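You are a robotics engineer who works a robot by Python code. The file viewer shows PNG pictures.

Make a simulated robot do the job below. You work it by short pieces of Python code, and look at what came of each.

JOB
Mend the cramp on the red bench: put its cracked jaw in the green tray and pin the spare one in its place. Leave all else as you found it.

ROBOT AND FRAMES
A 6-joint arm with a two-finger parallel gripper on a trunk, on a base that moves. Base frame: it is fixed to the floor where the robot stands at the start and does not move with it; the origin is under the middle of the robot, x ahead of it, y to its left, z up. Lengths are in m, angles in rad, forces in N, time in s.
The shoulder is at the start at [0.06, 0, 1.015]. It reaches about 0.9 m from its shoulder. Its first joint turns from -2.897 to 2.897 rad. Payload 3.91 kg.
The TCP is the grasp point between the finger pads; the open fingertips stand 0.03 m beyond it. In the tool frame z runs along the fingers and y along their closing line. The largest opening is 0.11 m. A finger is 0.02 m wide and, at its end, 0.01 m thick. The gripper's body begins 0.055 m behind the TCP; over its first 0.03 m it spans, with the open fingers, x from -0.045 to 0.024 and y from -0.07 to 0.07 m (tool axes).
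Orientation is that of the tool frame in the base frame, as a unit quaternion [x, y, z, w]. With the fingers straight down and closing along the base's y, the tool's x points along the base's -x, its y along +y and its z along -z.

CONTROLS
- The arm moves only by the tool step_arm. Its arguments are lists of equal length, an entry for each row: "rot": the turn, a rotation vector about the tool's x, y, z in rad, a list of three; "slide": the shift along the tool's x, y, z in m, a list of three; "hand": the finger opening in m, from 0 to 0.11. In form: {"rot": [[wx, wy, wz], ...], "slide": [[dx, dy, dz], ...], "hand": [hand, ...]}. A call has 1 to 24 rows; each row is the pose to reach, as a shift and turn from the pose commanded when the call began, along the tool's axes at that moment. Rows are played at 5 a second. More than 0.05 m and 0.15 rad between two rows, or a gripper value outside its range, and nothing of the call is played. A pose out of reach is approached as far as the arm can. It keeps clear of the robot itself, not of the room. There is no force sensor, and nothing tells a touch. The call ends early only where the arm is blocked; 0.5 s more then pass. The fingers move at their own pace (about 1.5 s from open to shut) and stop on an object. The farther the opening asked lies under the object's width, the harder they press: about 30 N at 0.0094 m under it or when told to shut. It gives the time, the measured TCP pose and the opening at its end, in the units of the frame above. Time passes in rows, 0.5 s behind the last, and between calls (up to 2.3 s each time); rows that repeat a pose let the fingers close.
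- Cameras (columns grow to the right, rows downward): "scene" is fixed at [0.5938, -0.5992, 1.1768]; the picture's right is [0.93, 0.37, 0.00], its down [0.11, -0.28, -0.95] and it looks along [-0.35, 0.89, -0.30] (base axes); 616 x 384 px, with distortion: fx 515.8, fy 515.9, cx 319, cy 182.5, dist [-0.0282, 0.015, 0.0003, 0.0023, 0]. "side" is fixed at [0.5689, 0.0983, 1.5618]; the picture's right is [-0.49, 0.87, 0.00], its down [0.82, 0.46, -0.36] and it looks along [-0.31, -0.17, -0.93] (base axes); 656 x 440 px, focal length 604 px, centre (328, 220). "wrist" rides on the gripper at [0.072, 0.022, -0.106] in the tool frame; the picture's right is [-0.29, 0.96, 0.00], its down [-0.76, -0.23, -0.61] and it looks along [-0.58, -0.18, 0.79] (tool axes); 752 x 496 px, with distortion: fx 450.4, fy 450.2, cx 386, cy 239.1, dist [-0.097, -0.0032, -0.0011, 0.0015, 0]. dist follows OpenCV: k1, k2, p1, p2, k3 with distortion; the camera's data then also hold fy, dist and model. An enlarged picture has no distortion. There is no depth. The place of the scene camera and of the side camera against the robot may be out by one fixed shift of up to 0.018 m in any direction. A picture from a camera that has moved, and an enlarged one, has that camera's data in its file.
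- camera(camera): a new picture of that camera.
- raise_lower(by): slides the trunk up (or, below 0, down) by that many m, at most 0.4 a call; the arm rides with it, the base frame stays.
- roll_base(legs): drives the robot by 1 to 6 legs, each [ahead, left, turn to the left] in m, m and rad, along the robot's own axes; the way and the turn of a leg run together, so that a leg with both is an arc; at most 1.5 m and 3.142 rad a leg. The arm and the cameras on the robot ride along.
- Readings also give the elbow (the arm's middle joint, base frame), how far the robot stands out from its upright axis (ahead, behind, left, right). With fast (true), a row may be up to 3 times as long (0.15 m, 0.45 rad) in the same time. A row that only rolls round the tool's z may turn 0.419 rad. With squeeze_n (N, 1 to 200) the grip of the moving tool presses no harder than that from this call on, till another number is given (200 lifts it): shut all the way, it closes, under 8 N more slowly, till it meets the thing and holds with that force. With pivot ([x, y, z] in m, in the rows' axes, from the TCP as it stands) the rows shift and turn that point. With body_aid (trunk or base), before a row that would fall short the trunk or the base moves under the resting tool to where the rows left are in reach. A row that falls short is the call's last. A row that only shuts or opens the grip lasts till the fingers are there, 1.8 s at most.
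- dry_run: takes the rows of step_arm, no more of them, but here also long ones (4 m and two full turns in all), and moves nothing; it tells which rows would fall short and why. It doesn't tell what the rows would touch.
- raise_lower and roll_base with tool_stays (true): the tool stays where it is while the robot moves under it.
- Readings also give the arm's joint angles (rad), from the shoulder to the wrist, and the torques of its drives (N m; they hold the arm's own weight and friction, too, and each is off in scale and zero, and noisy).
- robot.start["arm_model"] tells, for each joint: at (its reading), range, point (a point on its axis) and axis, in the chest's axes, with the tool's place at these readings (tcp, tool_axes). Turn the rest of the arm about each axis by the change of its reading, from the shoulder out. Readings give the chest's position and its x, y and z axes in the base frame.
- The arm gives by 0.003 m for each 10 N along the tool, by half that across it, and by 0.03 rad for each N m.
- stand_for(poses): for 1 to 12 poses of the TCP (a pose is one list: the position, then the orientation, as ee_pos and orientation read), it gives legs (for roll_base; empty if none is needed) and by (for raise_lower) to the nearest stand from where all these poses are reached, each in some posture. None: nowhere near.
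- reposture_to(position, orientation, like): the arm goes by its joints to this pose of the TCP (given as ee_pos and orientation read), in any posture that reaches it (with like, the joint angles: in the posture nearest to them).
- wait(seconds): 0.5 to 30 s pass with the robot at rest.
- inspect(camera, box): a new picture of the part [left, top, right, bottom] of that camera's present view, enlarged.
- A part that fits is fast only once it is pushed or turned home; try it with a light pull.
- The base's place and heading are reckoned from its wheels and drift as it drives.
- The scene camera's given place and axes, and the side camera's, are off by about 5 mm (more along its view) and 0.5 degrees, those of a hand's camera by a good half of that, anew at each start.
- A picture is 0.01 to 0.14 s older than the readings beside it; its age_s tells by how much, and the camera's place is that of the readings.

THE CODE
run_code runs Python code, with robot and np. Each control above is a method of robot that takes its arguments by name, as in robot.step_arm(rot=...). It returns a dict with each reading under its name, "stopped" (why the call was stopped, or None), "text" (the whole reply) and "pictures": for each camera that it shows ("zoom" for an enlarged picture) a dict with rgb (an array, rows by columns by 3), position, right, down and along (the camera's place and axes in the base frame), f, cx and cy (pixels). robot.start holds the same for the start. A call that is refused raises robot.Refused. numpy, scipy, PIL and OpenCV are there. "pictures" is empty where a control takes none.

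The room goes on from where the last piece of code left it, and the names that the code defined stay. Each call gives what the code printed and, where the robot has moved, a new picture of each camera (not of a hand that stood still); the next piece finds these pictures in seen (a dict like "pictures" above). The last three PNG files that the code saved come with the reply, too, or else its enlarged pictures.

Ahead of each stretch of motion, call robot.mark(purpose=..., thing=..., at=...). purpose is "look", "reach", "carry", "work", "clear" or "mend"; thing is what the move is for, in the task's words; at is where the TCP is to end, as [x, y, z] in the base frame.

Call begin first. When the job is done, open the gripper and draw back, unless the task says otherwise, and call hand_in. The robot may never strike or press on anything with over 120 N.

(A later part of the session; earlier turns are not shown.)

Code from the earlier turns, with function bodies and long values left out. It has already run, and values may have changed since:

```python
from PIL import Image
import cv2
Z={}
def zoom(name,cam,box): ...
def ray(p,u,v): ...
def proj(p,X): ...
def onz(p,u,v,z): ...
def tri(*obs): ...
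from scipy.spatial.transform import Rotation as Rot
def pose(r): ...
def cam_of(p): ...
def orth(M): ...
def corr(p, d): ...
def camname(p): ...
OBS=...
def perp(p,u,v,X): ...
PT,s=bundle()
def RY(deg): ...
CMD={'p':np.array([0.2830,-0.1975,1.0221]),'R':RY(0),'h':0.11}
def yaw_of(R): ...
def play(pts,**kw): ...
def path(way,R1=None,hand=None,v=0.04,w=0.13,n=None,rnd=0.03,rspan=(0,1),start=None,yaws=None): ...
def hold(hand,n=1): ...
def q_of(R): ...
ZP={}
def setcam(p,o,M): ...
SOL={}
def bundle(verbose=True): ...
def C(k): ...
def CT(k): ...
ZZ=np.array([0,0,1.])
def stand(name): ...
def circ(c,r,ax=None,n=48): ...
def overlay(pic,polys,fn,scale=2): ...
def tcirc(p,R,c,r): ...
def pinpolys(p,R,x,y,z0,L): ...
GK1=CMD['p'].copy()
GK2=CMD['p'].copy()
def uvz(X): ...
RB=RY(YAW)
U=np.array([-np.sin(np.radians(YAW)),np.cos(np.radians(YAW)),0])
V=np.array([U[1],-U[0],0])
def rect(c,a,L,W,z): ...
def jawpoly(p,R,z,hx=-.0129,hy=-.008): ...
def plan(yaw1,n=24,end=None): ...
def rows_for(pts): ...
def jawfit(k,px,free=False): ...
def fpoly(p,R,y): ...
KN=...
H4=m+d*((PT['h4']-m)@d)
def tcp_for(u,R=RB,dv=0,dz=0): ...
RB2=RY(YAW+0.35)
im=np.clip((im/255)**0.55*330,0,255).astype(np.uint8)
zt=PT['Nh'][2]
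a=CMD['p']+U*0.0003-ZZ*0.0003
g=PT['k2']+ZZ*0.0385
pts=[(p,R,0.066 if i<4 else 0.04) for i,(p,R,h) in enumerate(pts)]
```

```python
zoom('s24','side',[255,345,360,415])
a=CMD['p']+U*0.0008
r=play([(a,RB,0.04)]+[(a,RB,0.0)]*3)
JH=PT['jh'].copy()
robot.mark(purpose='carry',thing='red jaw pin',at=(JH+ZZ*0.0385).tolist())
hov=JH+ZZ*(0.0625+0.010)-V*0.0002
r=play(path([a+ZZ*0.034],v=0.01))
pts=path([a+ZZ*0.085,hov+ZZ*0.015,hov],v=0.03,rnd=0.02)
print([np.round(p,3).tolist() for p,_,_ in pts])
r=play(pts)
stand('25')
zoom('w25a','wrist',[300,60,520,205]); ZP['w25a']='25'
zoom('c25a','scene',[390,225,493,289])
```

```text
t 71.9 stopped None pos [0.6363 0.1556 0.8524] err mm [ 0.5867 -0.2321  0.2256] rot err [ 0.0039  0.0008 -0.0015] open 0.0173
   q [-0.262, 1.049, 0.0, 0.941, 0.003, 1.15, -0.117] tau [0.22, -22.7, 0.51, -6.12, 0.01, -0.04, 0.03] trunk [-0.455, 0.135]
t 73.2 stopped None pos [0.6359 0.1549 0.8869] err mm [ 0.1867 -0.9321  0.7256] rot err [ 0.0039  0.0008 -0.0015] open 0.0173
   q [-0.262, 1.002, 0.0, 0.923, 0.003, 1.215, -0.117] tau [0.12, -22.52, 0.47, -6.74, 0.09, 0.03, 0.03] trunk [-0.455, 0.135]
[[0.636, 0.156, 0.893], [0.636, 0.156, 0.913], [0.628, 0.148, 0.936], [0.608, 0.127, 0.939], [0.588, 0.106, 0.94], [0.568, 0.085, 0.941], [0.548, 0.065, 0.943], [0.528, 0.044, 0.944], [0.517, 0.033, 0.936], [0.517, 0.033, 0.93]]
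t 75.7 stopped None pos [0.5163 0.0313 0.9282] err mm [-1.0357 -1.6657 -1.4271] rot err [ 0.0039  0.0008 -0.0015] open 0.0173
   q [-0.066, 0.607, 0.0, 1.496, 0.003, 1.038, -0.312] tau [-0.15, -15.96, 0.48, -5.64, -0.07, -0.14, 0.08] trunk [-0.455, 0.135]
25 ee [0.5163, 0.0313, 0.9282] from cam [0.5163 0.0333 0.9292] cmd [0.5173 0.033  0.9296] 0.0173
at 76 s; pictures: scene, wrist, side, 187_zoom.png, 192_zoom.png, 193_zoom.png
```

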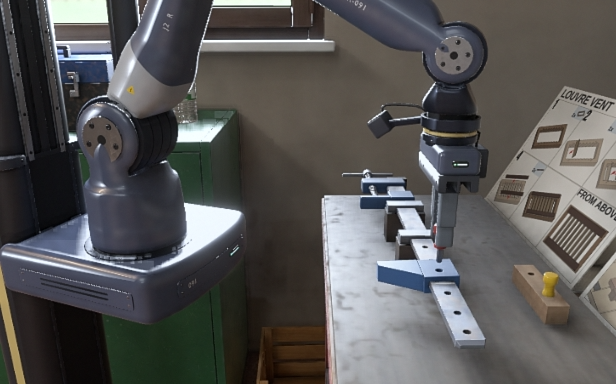

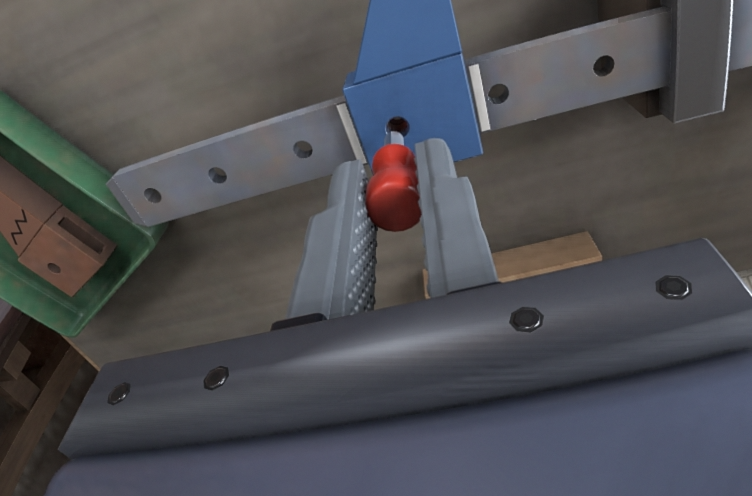

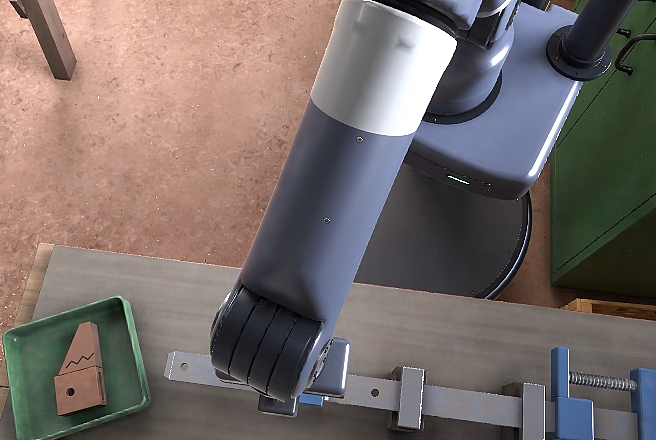

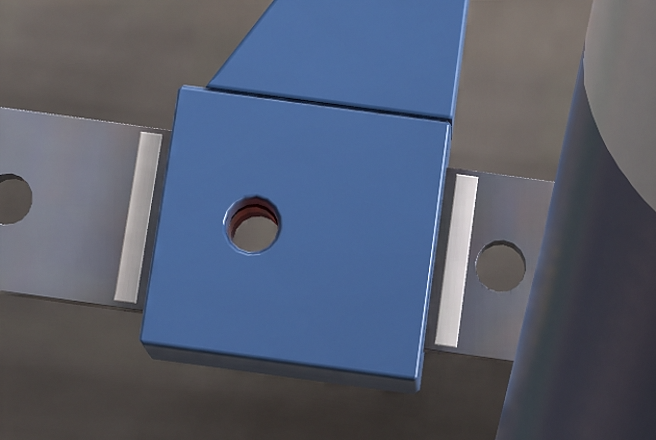

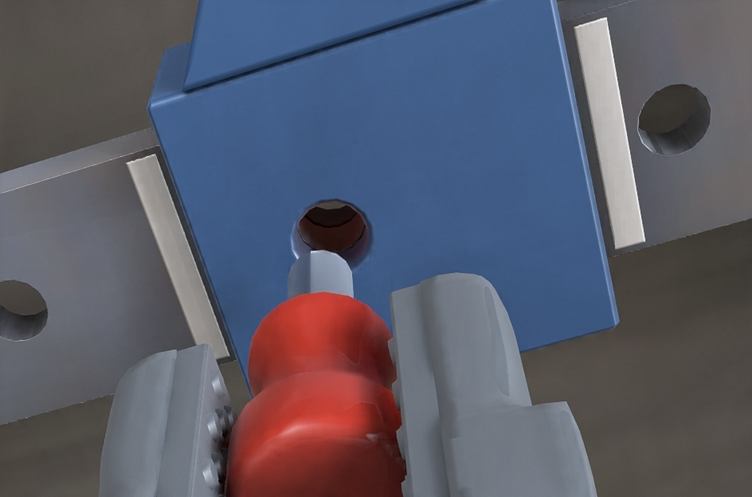

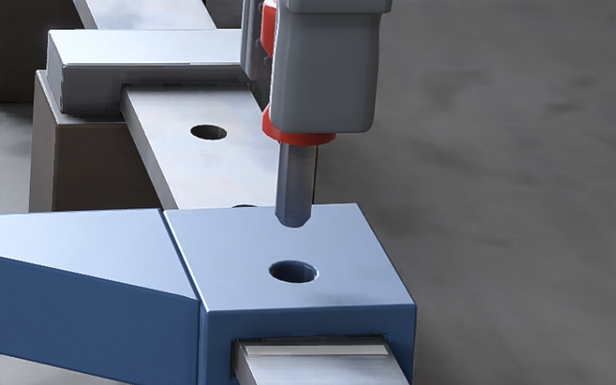

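```python
OBS['Ph']=[('w25a',332.5,237),('c25a',294,272),('s24',252.5,225),('c24b',384,211.5)]; OBS['h5'].append(('w25a',674,119))
OBS['P1']=[('w25a',148,107),('c25a',207,312)]; OBS['P3']=[('w25a',618,324),('c25a',356,203)]
OBS['Pt']=[('w25a',320.5,280),('c25a',293.5,215)]
KN+=[('w25a',208,343,'25',[.01,-.0092,.03],.0003),('w25a',391,292,'25',[.01,.0092,.03],.0003)]
bundle(False)
p,R=SOL['T']['25']
for k in ('Ph','Pt','h4'): print(k,uvz(PT[k]),R.T@(PT[k]-p)*1e3)
print(Rot.from_matrix(R@RB.T).as_rotvec())
```

```text
cost 206.09487669273454 mount [ 0.0745  0.0202 -0.1069] [ 0.0007 -0.0049 -0.0039]
[('j1', 'c2', array([-0.8, -0.3])), ('j1', 'w6a', array([0.1, 0.7])), ('j3', 's2', array([ 0.4, -0.5])), ('j4', 's2', array([ 0.2, -0.5])), ('kc3', 'c4', array([ 0.6, -0.1])), ('kb4', 'c4a', array([0. , 0.6])), ('h1', 'c3a', array([-0.5,  0.2])), ('Nh', 'c23a', array([ 0.5, -0.4])), ([-0.01, 0.0555, 0.03], 'wr', array([0. , 0.6])), ([-0.01, 0.0555, 0.03], 'sf', array([0. , 0.6])), ([0.01, 0.0092, 0.03], 'c4a', array([-0.9,  0.5])), ([0.01, 0.0205, 0.03], 'c6a', array([0.2, 0.4])), ([-0.01, -0.0346, 0.03], 'w10a', array([-0.5, -0.4])), ([0.01, 0.0252, 0.03], 'w12a', array([ 0.7, -0. ])), ([-0.01, -0.0343, 0.03], 'c14a', array([0.3, 0.4])), ([0.01, -0.0343, 0.03], 'c14a', array([-0.5,  0.2])), ([-0.01, -0.0345, 0.03], 'w17a', array([-0.6, -0.3])), ([0.01, -0.0254, 0.03], 'w19a', array([-0.4,  0.1])), ([0.01, 0.0254, 0.03], 'w19a', array([0.6, 0. ])), ([-0.01, 0.0254, 0.03], 'c19a', array([-0.1,  1.7])), ([0.01, 0.0092, 0.03], 'w25a', array([ 0.4, -0. ]))]
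 stand 0 [ 0.2831 -0.1972  1.022 ] d [ 0.3786 -0.5174 -0.6775  0.0795  0.0977 -0.1377]
 stand 1 [ 0.5351 -0.0947  0.9947] d [-0.0076  0.7303 -0.3884  0.1804  1.2303 -0.2638]
 stand 2 [ 0.5644 -0.0858  0.8882] d [0.1448 1.0722 0.3175 1.4899 0.2697 1.7561]
 stand 3 [ 0.5641 -0.0858  0.9324] d [ 0.5665 -0.3238 -0.2315  0.6904 -1.1973  1.7061]
 stand 4 [0.6563 0.0989 0.878 ] d [-0.3093 -0.4744  0.055   0.3741 -0.4485  0.4307]
 stand 6 [0.5181 0.0335 0.8955] d [ 0.5404 -0.238   1.6562  1.4218 -1.048   1.7216]
 stand 7 [0.5179 0.033  0.9395] d [-0.3248 -1.4125 -0.0635 -1.0616 -0.8347 -0.9318]
 stand 8 [0.6357 0.1555 0.8859] d [-1.1924  0.3654  0.6485  0.0265 -1.5811  1.5444]
 stand 10 [0.5026 0.0349 0.8817] d [-0.867  -0.569   0.8696 -0.1935  0.1132  0.681 ]
 stand 11 [0.5027 0.035  0.8811] d [ 0.3893 -0.166  -0.653  -0.2686  0.4327  0.2292]
 stand 12 [ 0.5741 -0.1428  0.8808] d [-0.5314 -1.4075 -0.3544 -0.385   0.259   1.5518]
 stand 13 [ 0.641 -0.2    0.84 ] d [-0.3568  0.19   -0.2776  0.0515 -0.506   0.7124]
 stand 14 [0.5527 0.2204 0.8727] d [-0.1789  0.0095 -0.5867  0.5127  1.7715 -0.6916]
 stand 15 [0.5532 0.2193 0.8335] d [ 0.2542 -0.6332  0.6651  0.6948  1.0204  0.4298]
 stand 16 [0.5537 0.2202 0.9084] d [ 0.4014 -0.0386 -0.156   0.5726  0.9544 -0.0183]
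 stand 17 [0.5649 0.2295 0.8212] d [0.3982 0.1728 1.9894 0.9611 0.2146 0.9217]
 stand 19 [0.5665 0.2302 0.8299] d [-0.0781  0.2603 -1.2332  0.9353  0.7645  0.1154]
 stand 21 [ 0.5596 -0.1498  0.869 ] d [ 0.3395  0.7371 -0.4349 -0.6741 -1.291   1.4934]
 stand 22 [ 0.5421 -0.1047  0.8687] d [-0.376   0.6574  0.386   0.0777 -1.1887  0.7392]
 stand 23 [0.4886 0.0301 0.8686] d [ 0.0447  0.5658 -0.9456  1.7122 -0.6254 -0.7327]
 stand 24 [0.6359 0.1544 0.8524] d [-0.3037  0.1729  0.0083  0.247   0.1737  0.8949]
 stand 25 [0.5169 0.0316 0.9291] d [ 0.6445  0.3325  0.8723 -0.8553 -0.8332  1.5747]
Ph [ 0.4299 -0.6078  7.7458] [-0.7212  1.0856 72.1456]
Pt [-0.8162 -2.0044 22.1441] [ 0.6581 -0.1197 57.7421]
h4 [ 0.057   0.1284 -0.0213] [-1.448   0.6907 79.9124]
[ 0.0031 -0.0001  0.0001]
at 76 s; pictures: none, as the robot has not moved
```

```python
a=CMD['p']+U*0.0010+V*0.0015
r=play(path([a-ZZ*0.004,a-ZZ*0.021],n=7,rnd=0.002))
zoom('w26a','wrist',[300,80,520,225])
zoom('c26a','scene',[390,225,493,289])
```

```text
t 77.4 stopped None pos [0.5193 0.0328 0.9091] err mm [ 0.939  -1.6486  0.4729] rot err [ 0.      0.     -0.0015] open 0.0173
   q [-0.072, 0.644, 0.0, 1.508, 0.002, 0.99, -0.305] tau [-0.46, -16.65, 0.46, -4.92, 0.05, -0.04, 0.08] trunk [-0.455, 0.135]
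at 77 s; pictures: scene, wrist, side, 196_zoom.png, 197_zoom.png
```

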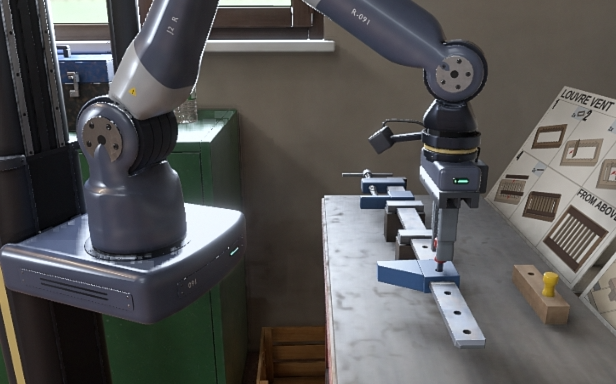

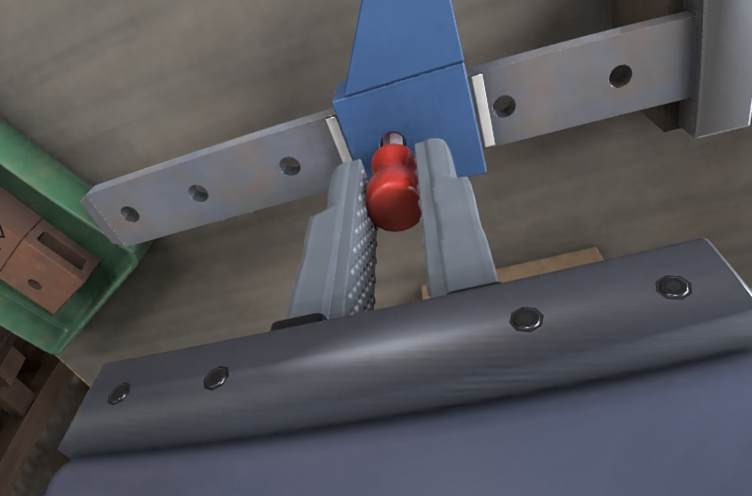

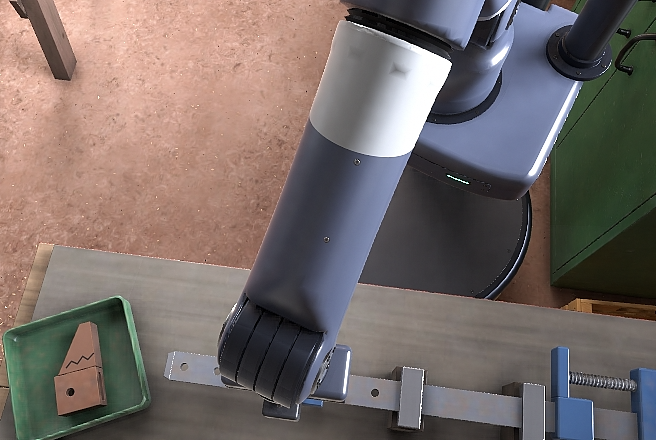

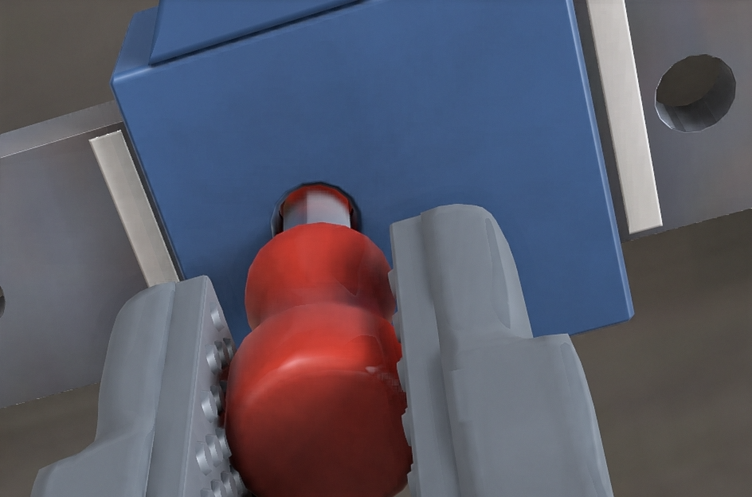

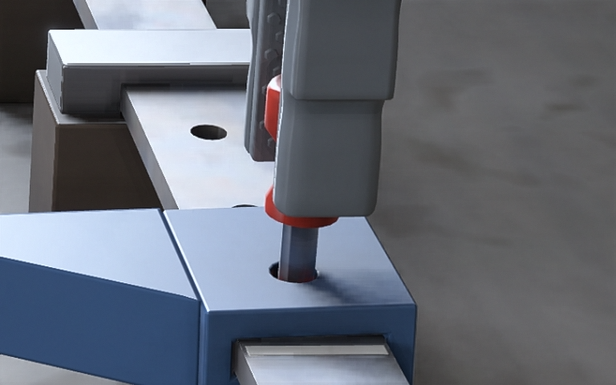

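```python
a=CMD['p']-V*0.0004-U*0.0002
robot.mark(purpose='work',thing='red jaw pin',at=(a-ZZ*0.013).tolist())
r=play(path([a-ZZ*0.0165],n=6))
stand('27')
zoom('w27a','wrist',[300,100,520,245]); ZP['w27a']='27'
zoom('c27a','scene',[385,225,488,289])
```

```text
t 78.8 stopped None pos [0.5174 0.0346 0.8955] err mm [-0.663   0.4849  3.3729] rot err [ 0.0004 -0.002  -0.0015] open 0.0173
   q [-0.072, 0.668, 0.0, 1.518, 0.0, 0.953, -0.305] tau [0.02, -12.21, 0.53, -3.18, 0.2, -0.14, 0.0] trunk [-0.455, 0.135]
27 ee [0.5174, 0.0346, 0.8955] from cam [0.5179 0.0334 0.8957] cmd [0.5181 0.0341 0.8921] 0.0173
at 79 s; pictures: scene, wrist, side, 201_zoom.png, 202_zoom.png
```

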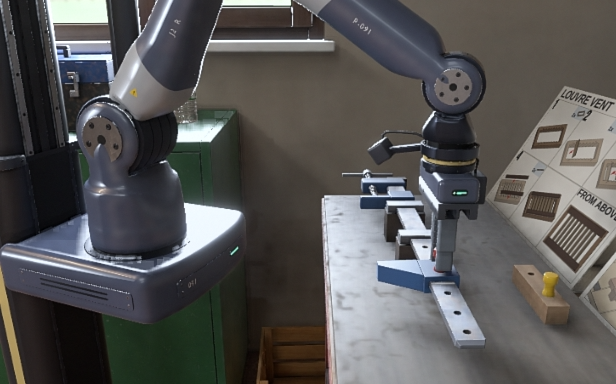

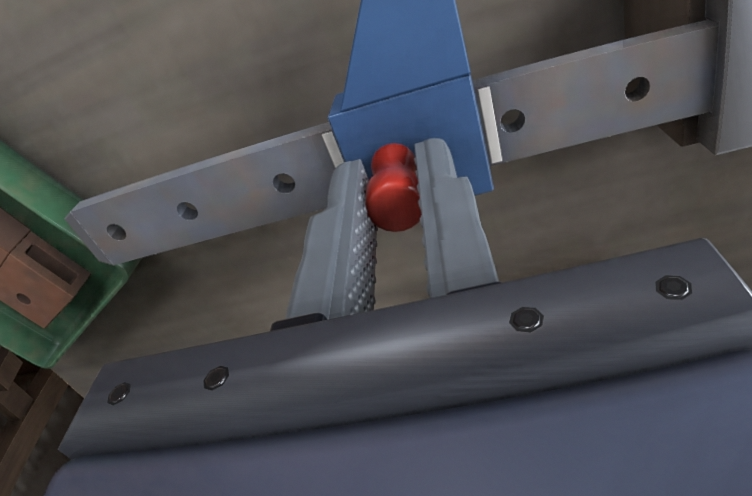

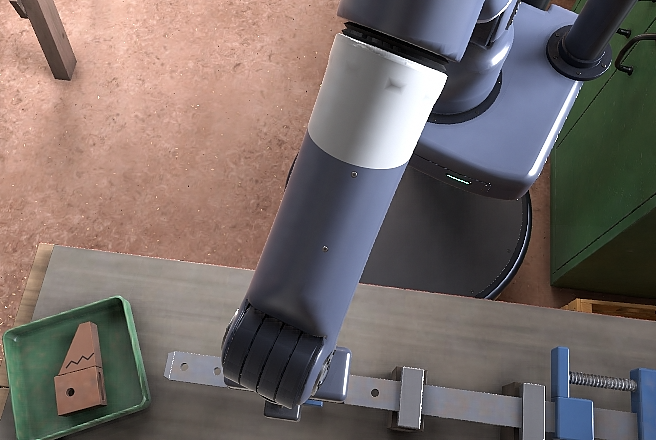

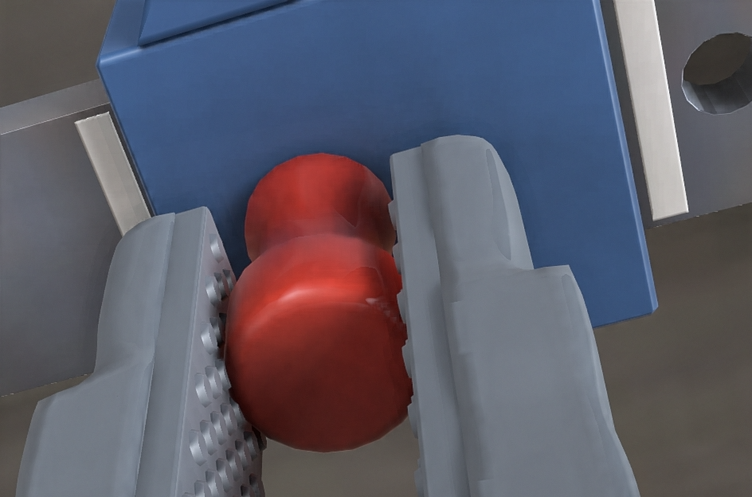

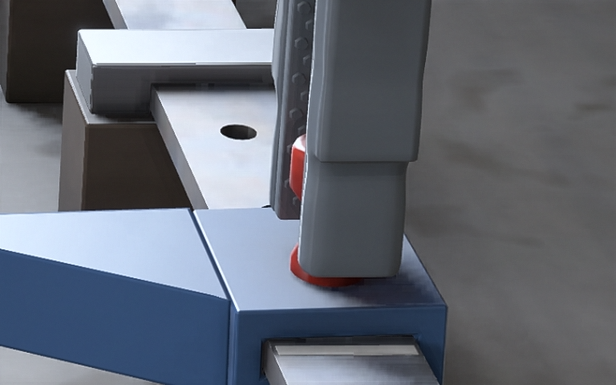

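```python
SEAT=CMD['p']+ZZ*0.0033
r=play(path([SEAT+ZZ*0.0015],n=3))
zoom('w28a','wrist',[300,100,520,245])
zoom('c28a','scene',[385,225,488,289])
def shift(a,b,box):
    A=cv2.cvtColor(Z[a]['rgb'],cv2.COLOR_RGB2GRAY).astype(np.float32); B=cv2.cvtColor(Z[b]['rgb'],cv2.COLOR_RGB2GRAY).astype(np.float32)
    x0,y0,x1,y1=box; m=cv2.matchTemplate(B[max(0,y0-20):y1+20,max(0,x0-20):x1+20],A[y0:y1,x0:x1],cv2.TM_CCOEFF_NORMED); j,i=np.unravel_index(m.argmax(),m.shape)
    return i-min(20,x0),j-min(20,y0),round(float(m.max()),3)
print('hand',shift('c27a','c28a',(310,130,430,190)),'collar',shift('c27a','c28a',(285,245,330,292)),'jaw',shift('c27a','c28a',(210,290,280,350)))
```

```text
t 79.8 stopped None pos [0.5173 0.034  0.896 ] err mm [-0.763  -0.1151 -0.9271] rot err [ 0.0004 -0.002  -0.0015] open 0.0173
   q [-0.072, 0.665, 0.0, 1.524, 0.002, 0.951, -0.307] tau [0.26, -17.36, 0.47, -4.88, 0.15, 0.41, 0.0] trunk [-0.455, 0.135]
hand (np.int64(-2), np.int64(0), 0.992) collar (np.int64(-2), np.int64(0), 0.979) jaw (np.int64(-1), np.int64(0), 0.993)
at 80 s; pictures: scene, wrist, side, 205_zoom.png, 206_zoom.png
```

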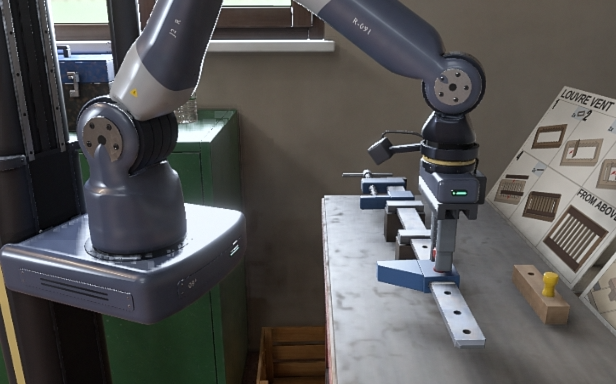

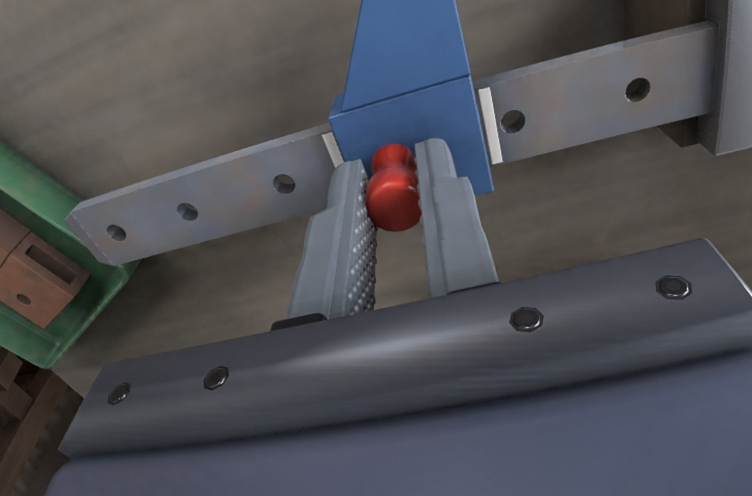

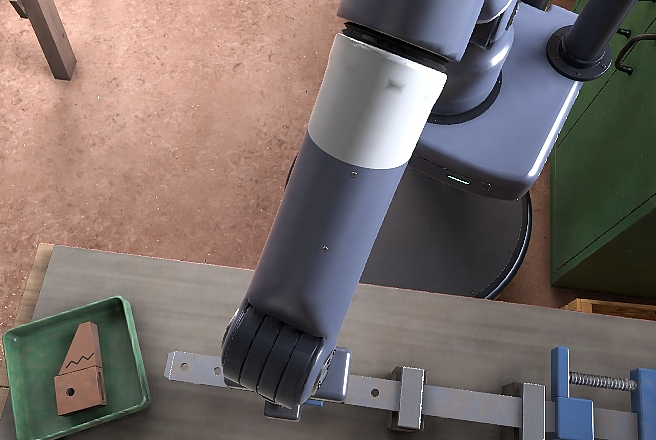

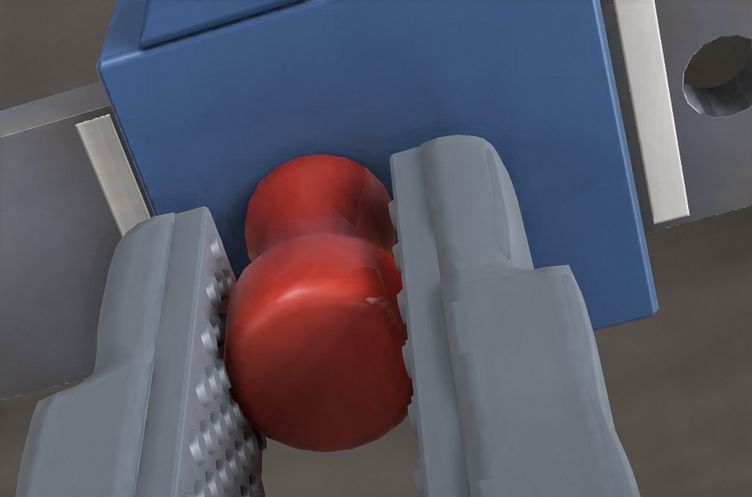

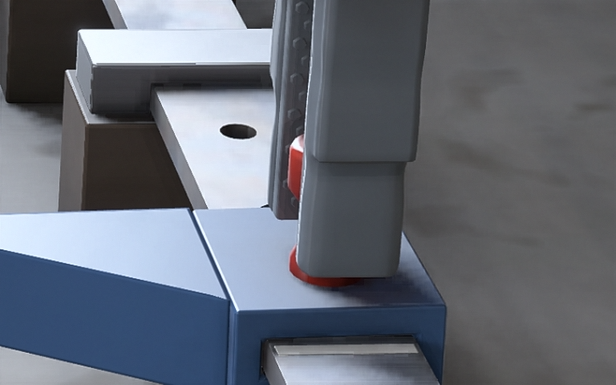

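```python
a=SEAT+ZZ*0.0003
robot.mark(purpose='clear',thing='red jaw pin',at=(a+ZZ*0.04).tolist())
r=play([(a,RB,0.04)]*3)
g=PT['k1']+ZZ*0.0385+U*0.0003; print(g,GK1)
robot.mark(purpose='reach',thing='yellow end pin',at=g.tolist())
pts=path([a+ZZ*0.05,g+ZZ*0.075,g],RB,v=0.03,rnd=0.02)
print([np.round(p,3).tolist() for p,_,_ in pts])
r=play(pts)
stand('29')
zoom('w29a','wrist',[300,100,520,245]); ZP['w29a']='29'
zoom('c29b','scene',[365,225,475,300])
print('pin top vs start',shift('c2','c29b',(385,105,445,170)),'collar',shift('c2','c29b',(372,200,445,250)))
Image.fromarray(np.vstack([Z['c2']['rgb'],Z['c29b']['rgb']])).save('cmp.png'); Image.fromarray(Z['w29a']['rgb']).save('w.png')
```

```text
t 80.5 stopped None pos [0.5184 0.0318 0.8939] err mm [ 0.337  -2.3151 -1.8271] rot err [ 0.0004 -0.002  -0.0015] open 0.0406
   q [-0.07, 0.668, 0.0, 1.518, 0.002, 0.951, -0.307] tau [-0.04, -16.11, 0.47, -5.49, -0.02, 0.0, 0.08] trunk [-0.455, 0.135]
[0.6579 0.0997 0.8524] [0.6569 0.0996 0.8534]
[[0.518, 0.034, 0.901], [0.518, 0.034, 0.918], [0.524, 0.037, 0.941], [0.55, 0.049, 0.942], [0.575, 0.061, 0.938], [0.601, 0.073, 0.935], [0.626, 0.085, 0.932], [0.651, 0.096, 0.926], [0.658, 0.1, 0.9], [0.658, 0.1, 0.874], [0.658, 0.1, 0.858], [0.658, 0.1, 0.852]]
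t 83.2 stopped None pos [0.6579 0.0997 0.8521] err mm [-0.0474  0.0336 -0.2641] rot err [ 0.      0.     -0.0015] open 0.0406
   q [-0.166, 1.075, 0.0, 0.892, 0.0, 1.175, -0.213] tau [0.09, -23.58, 0.44, -5.97, 0.02, -0.12, 0.02] trunk [-0.455, 0.135]
29 ee [0.6579, 0.0997, 0.8521] from cam [0.6557 0.1001 0.8519] cmd [0.6579 0.0997 0.8524] 0.0406
pin top vs start (np.int64(0), np.int64(-1), 0.991) collar (np.int64(0), np.int64(-3), 0.779)
at 83 s; pictures: scene, wrist, side, cmp.png, w.png
```

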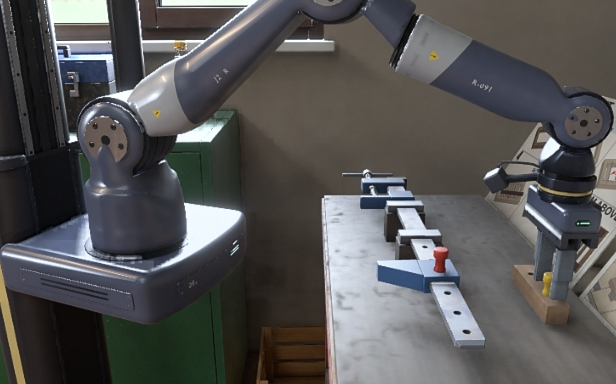

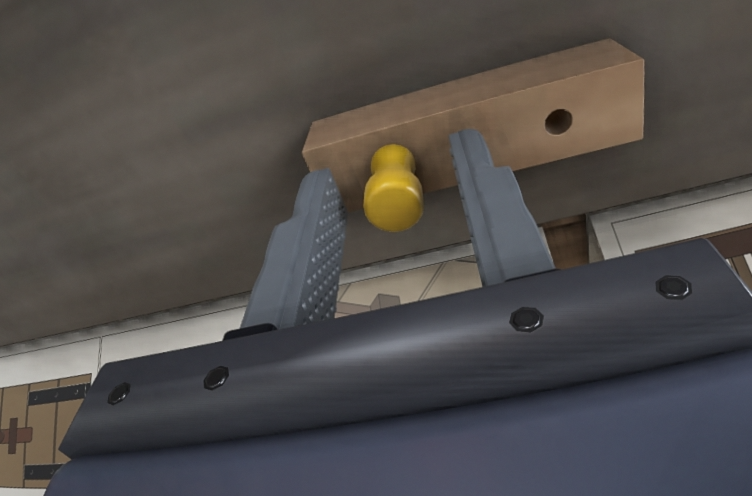

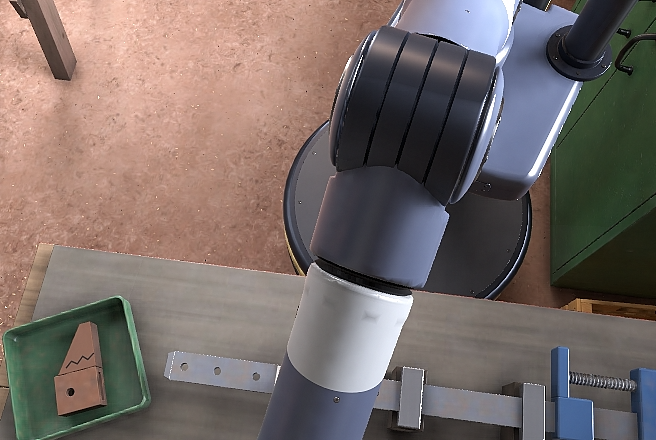

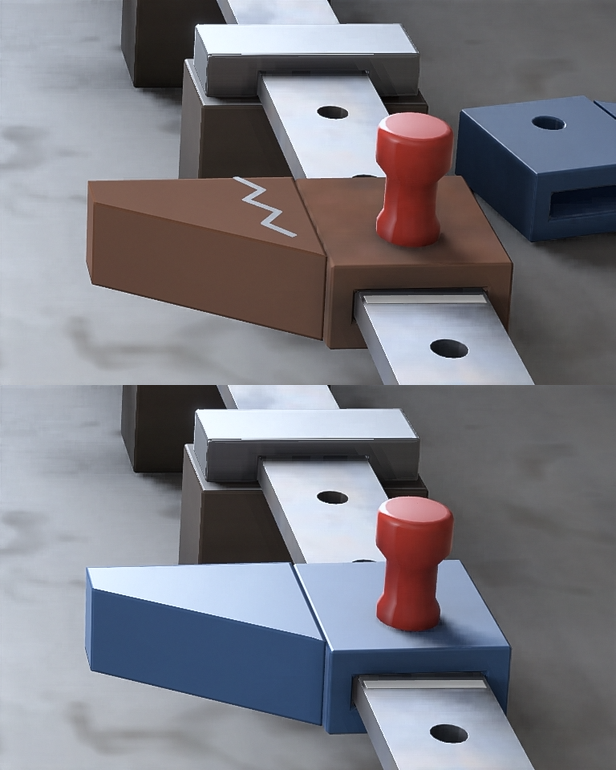

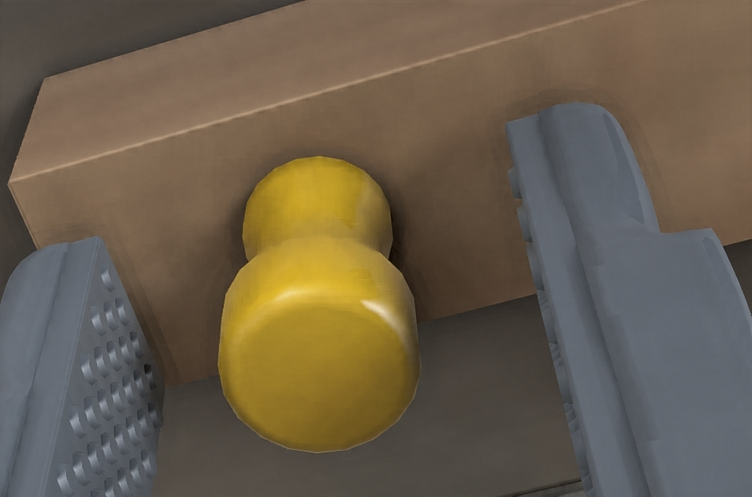

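```python
a=CMD['p'].copy()
r=play(hold(0.0))
hov=PT['h1']+ZZ*(0.053+0.010)+V*0.0002
robot.mark(purpose='carry',thing='yellow end pin',at=(PT['h1']+ZZ*0.0385).tolist())
first=[(a+ZZ*z,RB,0.0) for z in (0.003,0.010,0.020,0.034)]
pts=first+path([a+ZZ*0.07,hov+ZZ*0.014,hov],v=0.03,rnd=0.02,start=(a+ZZ*0.034,RB))[1:]
print([np.round(p,3).tolist() for p,_,_ in pts])
r=play(pts)
stand('30')
zoom('w30a','wrist',[300,60,520,205]); ZP['w30a']='30'
zoom('c30a','scene',[415,285,518,349])
```

```text
t 84.0 stopped None pos [0.6585 0.0996 0.8519] err mm [ 0.5526 -0.0664 -0.4641] rot err [-0.0023  0.0016 -0.0015] open 0.0174
   q [-0.164, 1.075, 0.0, 0.888, 0.0, 1.178, -0.213] tau [0.07, -23.1, 0.46, -6.11, 0.01, -0.05, 0.04] trunk [-0.455, 0.135]
[[0.658, 0.1, 0.855], [0.658, 0.1, 0.862], [0.658, 0.1, 0.872], [0.658, 0.1, 0.886], [0.658, 0.099, 0.91], [0.648, 0.079, 0.923], [0.635, 0.054, 0.923], [0.622, 0.028, 0.924], [0.609, 0.002, 0.924], [0.596, -0.023, 0.925], [0.584, -0.049, 0.926], [0.571, -0.073, 0.926], [0.565, -0.085, 0.918], [0.565, -0.085, 0.912]]
t 87.1 stopped None pos [ 0.5638 -0.0868  0.9138] err mm [-1.305  -1.3152  1.3688] rot err [-0.0023  0.0016  0.0005] open 0.0174
   q [0.171, 0.754, 0.0, 1.297, 0.0, 1.091, -0.55] tau [0.16, -19.16, 0.53, -5.86, -0.05, -0.1, 0.08] trunk [-0.455, 0.135]
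30 ee [0.5638, -0.0868, 0.9138] from cam [ 0.5642 -0.0878  0.9126] cmd [ 0.5651 -0.0855  0.9124] 0.0174
at 87 s; pictures: scene, wrist, side, 217_zoom.png, 218_zoom.png
```

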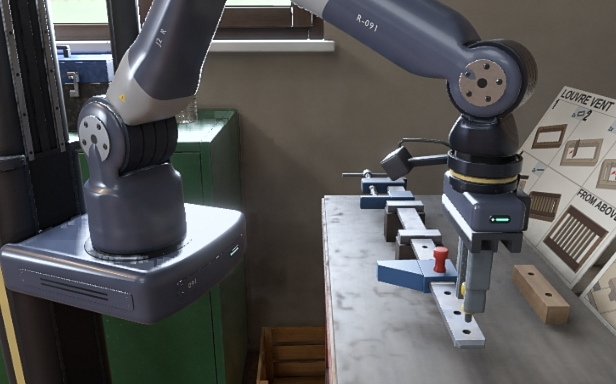

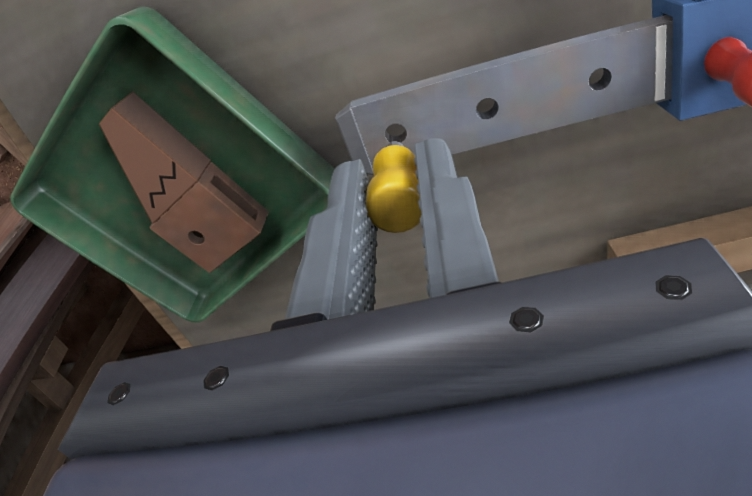

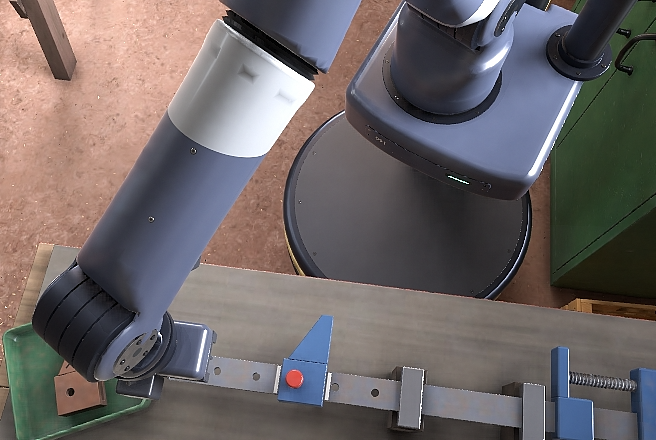

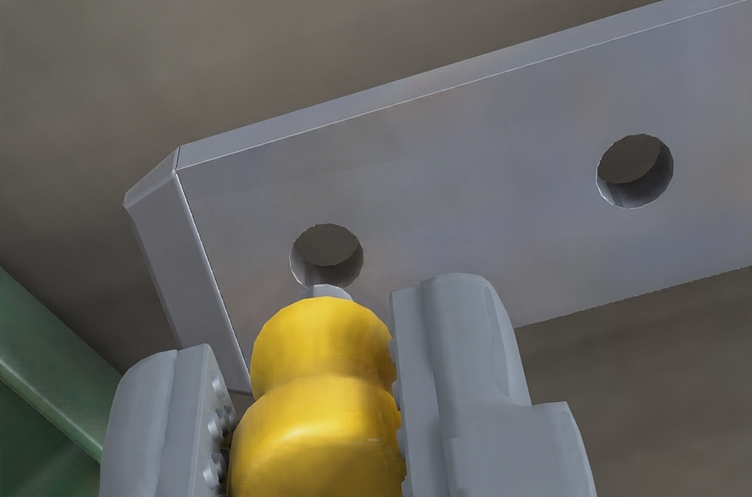

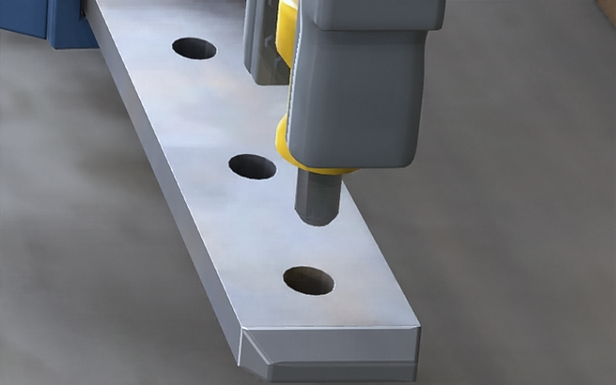

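```python
OBS['h1']+=[('w30a',326.5,257),('c30a',308.5,280.5)]; OBS['h2']+=[('w30a',635,171),('c30a',252.5,166.5)]; OBS['bcn']+=[('w30a',175,171),('c30a',243,329)]
OBS['Yt']=[('w30a',322.5,315),('c30a',316.5,208)]
KN+=[('w30a',208,343,'30',[.01,-.0092,.03],.0003),('w30a',390,292,'30',[.01,.0092,.03],.0003)]
import io,contextlib
with contextlib.redirect_stdout(io.StringIO()): bundle(False)
p,R=SOL['T']['30']; print(p-CMD['p'])
for k in ('Yt','h1'): print(k,uvz(PT[k]),R.T@(PT[k]-p)*1e3)
```

```text
[ 0.0001 -0.0005  0.0013]
Yt [-128.052    -0.3668   15.5086] [ 0.3825 -0.0321 49.0566]
h1 [-127.4907   -0.2013    0.1432] [ 0.2077  0.532  64.4218]
at 87 s; pictures: none, as the robot has not moved
```

```python
a=CMD['p']+U*0.0004
r=play(path([a-ZZ*0.005,a-ZZ*0.0283],n=9,rnd=0.002))
zoom('w31a','wrist',[310,110,530,255])
zoom('c31a','scene',[415,285,518,349])
```

```text
t 89.2 stopped None pos [ 0.5651 -0.0861  0.8862] err mm [ 0.1426 -0.987   2.0688] rot err [-0.002  -0.0004 -0.0015] open 0.0174
   q [0.169, 0.796, 0.0, 1.316, 0.0, 1.028, -0.546] tau [0.58, -15.33, 0.5, -4.47, 0.06, -0.15, -0.01] trunk [-0.455, 0.135]
at 89 s; pictures: scene, wrist, side, 221_zoom.png, 222_zoom.png
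```

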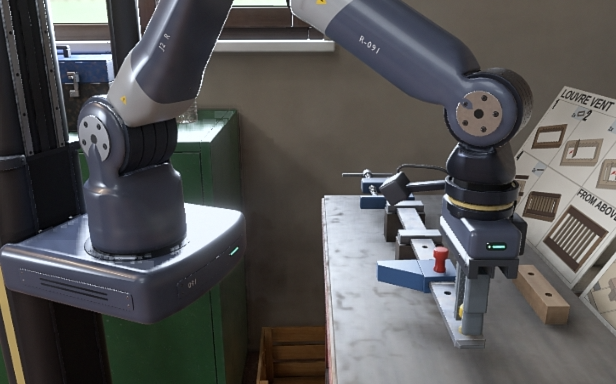

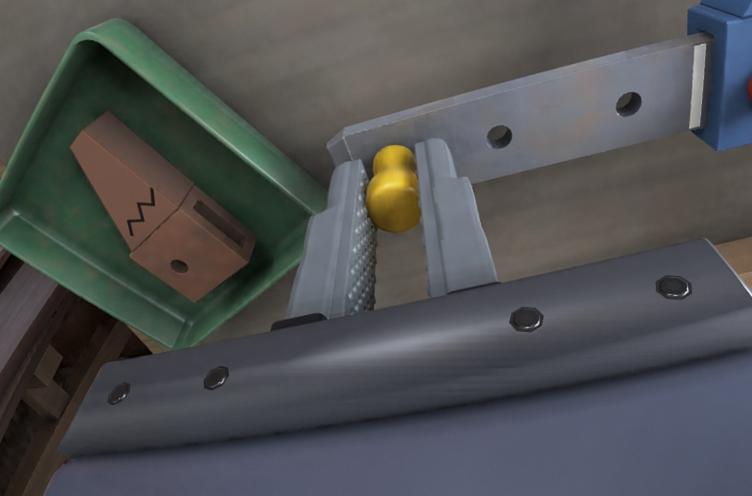

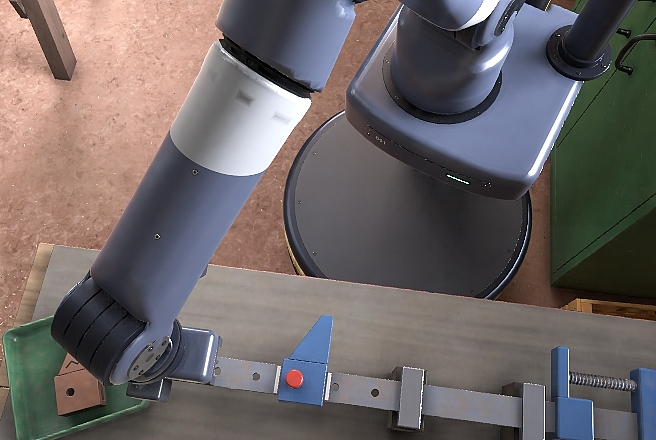

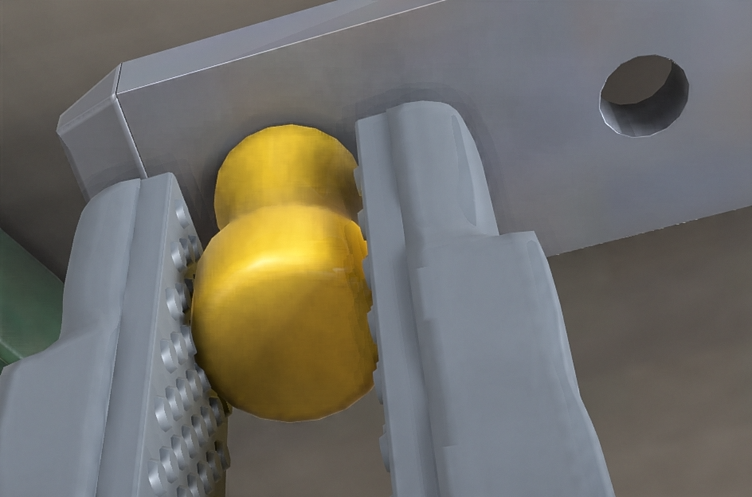

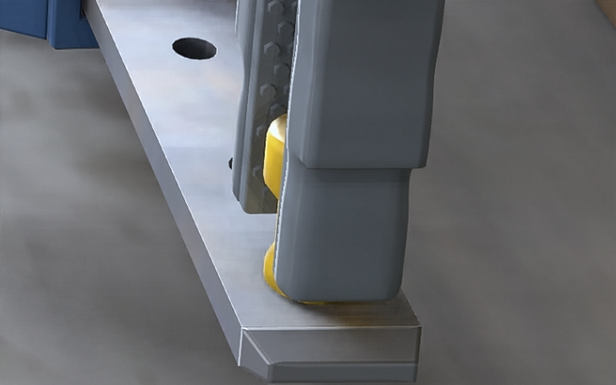

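```python
a=CMD['p']+ZZ*0.002
end=np.array([0.44,-0.16,1.01])
robot.mark(purpose='clear',thing='yellow end pin',at=end.tolist())
pts=[(a,RB,0.05)]*3+path([a+ZZ*0.075,end],hand=0.08,v=0.035,rnd=0.03,start=(a,RB))
r=play(pts)
zoom('c32a','scene',[415,275,515,360]); zoom('c32b','scene',[365,225,475,300]); zoom('s32','side',[0,280,440,440]); zoom('s32t','side',[0,280,180,440]); zoom('c32k','scene',[530,230,616,340])
print('yellow top vs start',shift('c1','c32a',(280,120,372,210)),'collar',shift('c1','c32a',(275,220,360,280)),'bar end',shift('c1','c32a',(255,280,405,340)))
print('red top vs start',shift('c2','c32b',(385,105,445,170)))
print('block',shift('c4','c32k',(230,230,360,335)),'tray',shift('s3','s32t',(280,30,380,110)))
Image.fromarray(np.hstack([Z['c1']['rgb'],Z['c32a']['rgb']])).save('cmp.png'); Image.fromarray(Z['s32']['rgb']).save('s.png'); Image.fromarray(Z['c32b']['rgb']).save('c.png')
```

```text
t 92.1 stopped None pos [ 0.4414 -0.1624  1.0102] err mm [ 1.4 -2.4  0.2] rot err [-0.0023  0.0016 -0.0015] open 0.0799
   q [0.403, 0.387, 0.0, 1.548, 0.0, 1.204, -0.78] tau [-0.31, -12.41, 0.48, -6.56, -0.09, 0.04, 0.09] trunk [-0.455, 0.135]
yellow top vs start (np.int64(-1), np.int64(0), 0.991) collar (np.int64(0), np.int64(0), 0.993) bar end (np.int64(0), np.int64(0), 0.996)
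red top vs start (np.int64(0), np.int64(-1), 0.994)
block (np.int64(0), np.int64(0), 0.999) tray (np.int64(0), np.int64(0), 0.999)
at 92 s; pictures: scene, wrist, side, cmp.png, s.png, c.png
```

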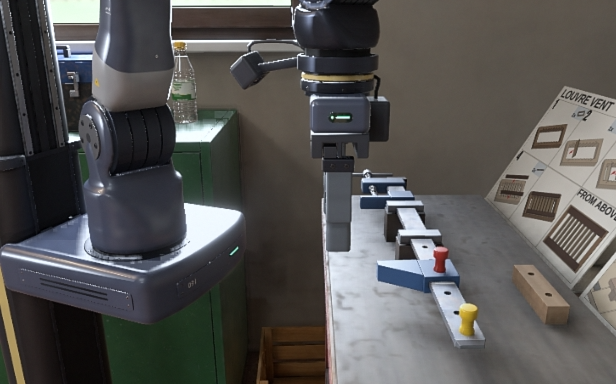

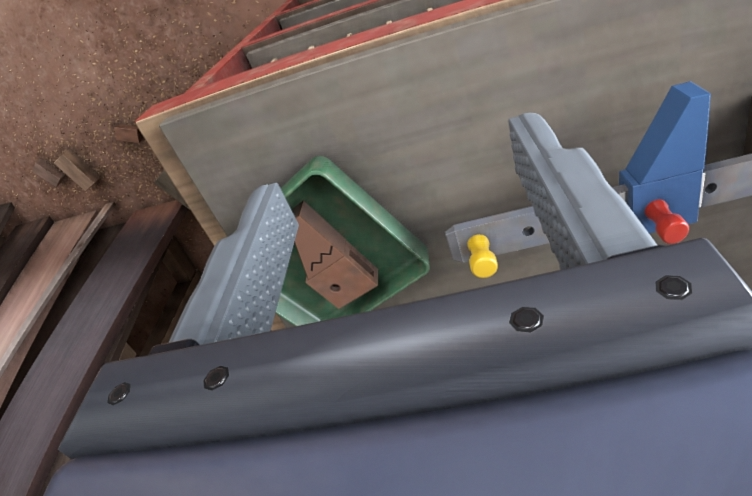

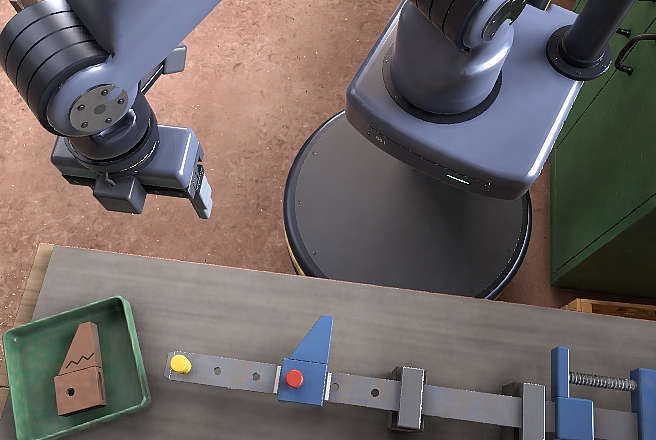

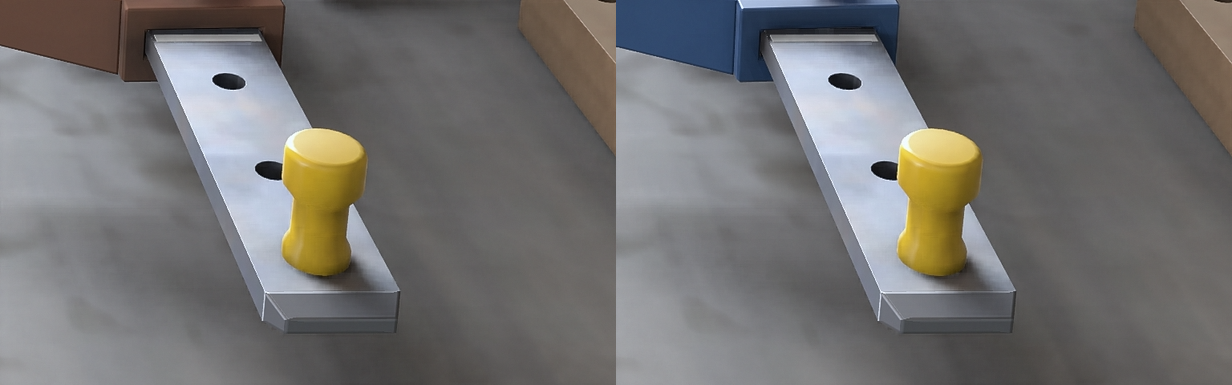

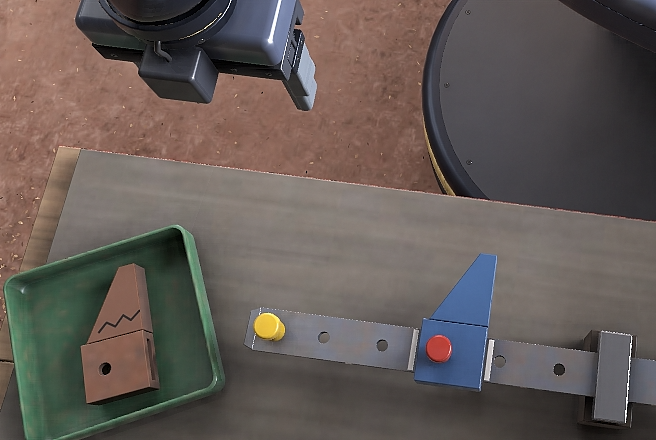

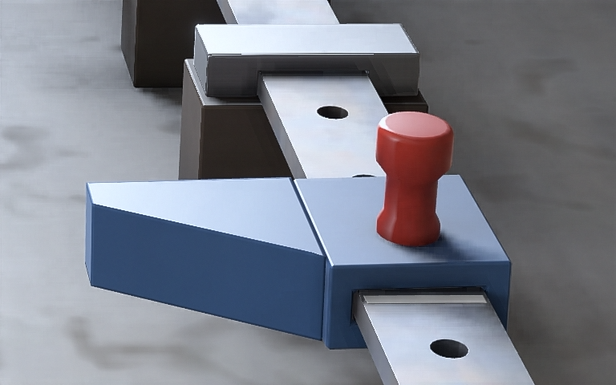

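Request:
hand_in()

```text
Handed in.
```

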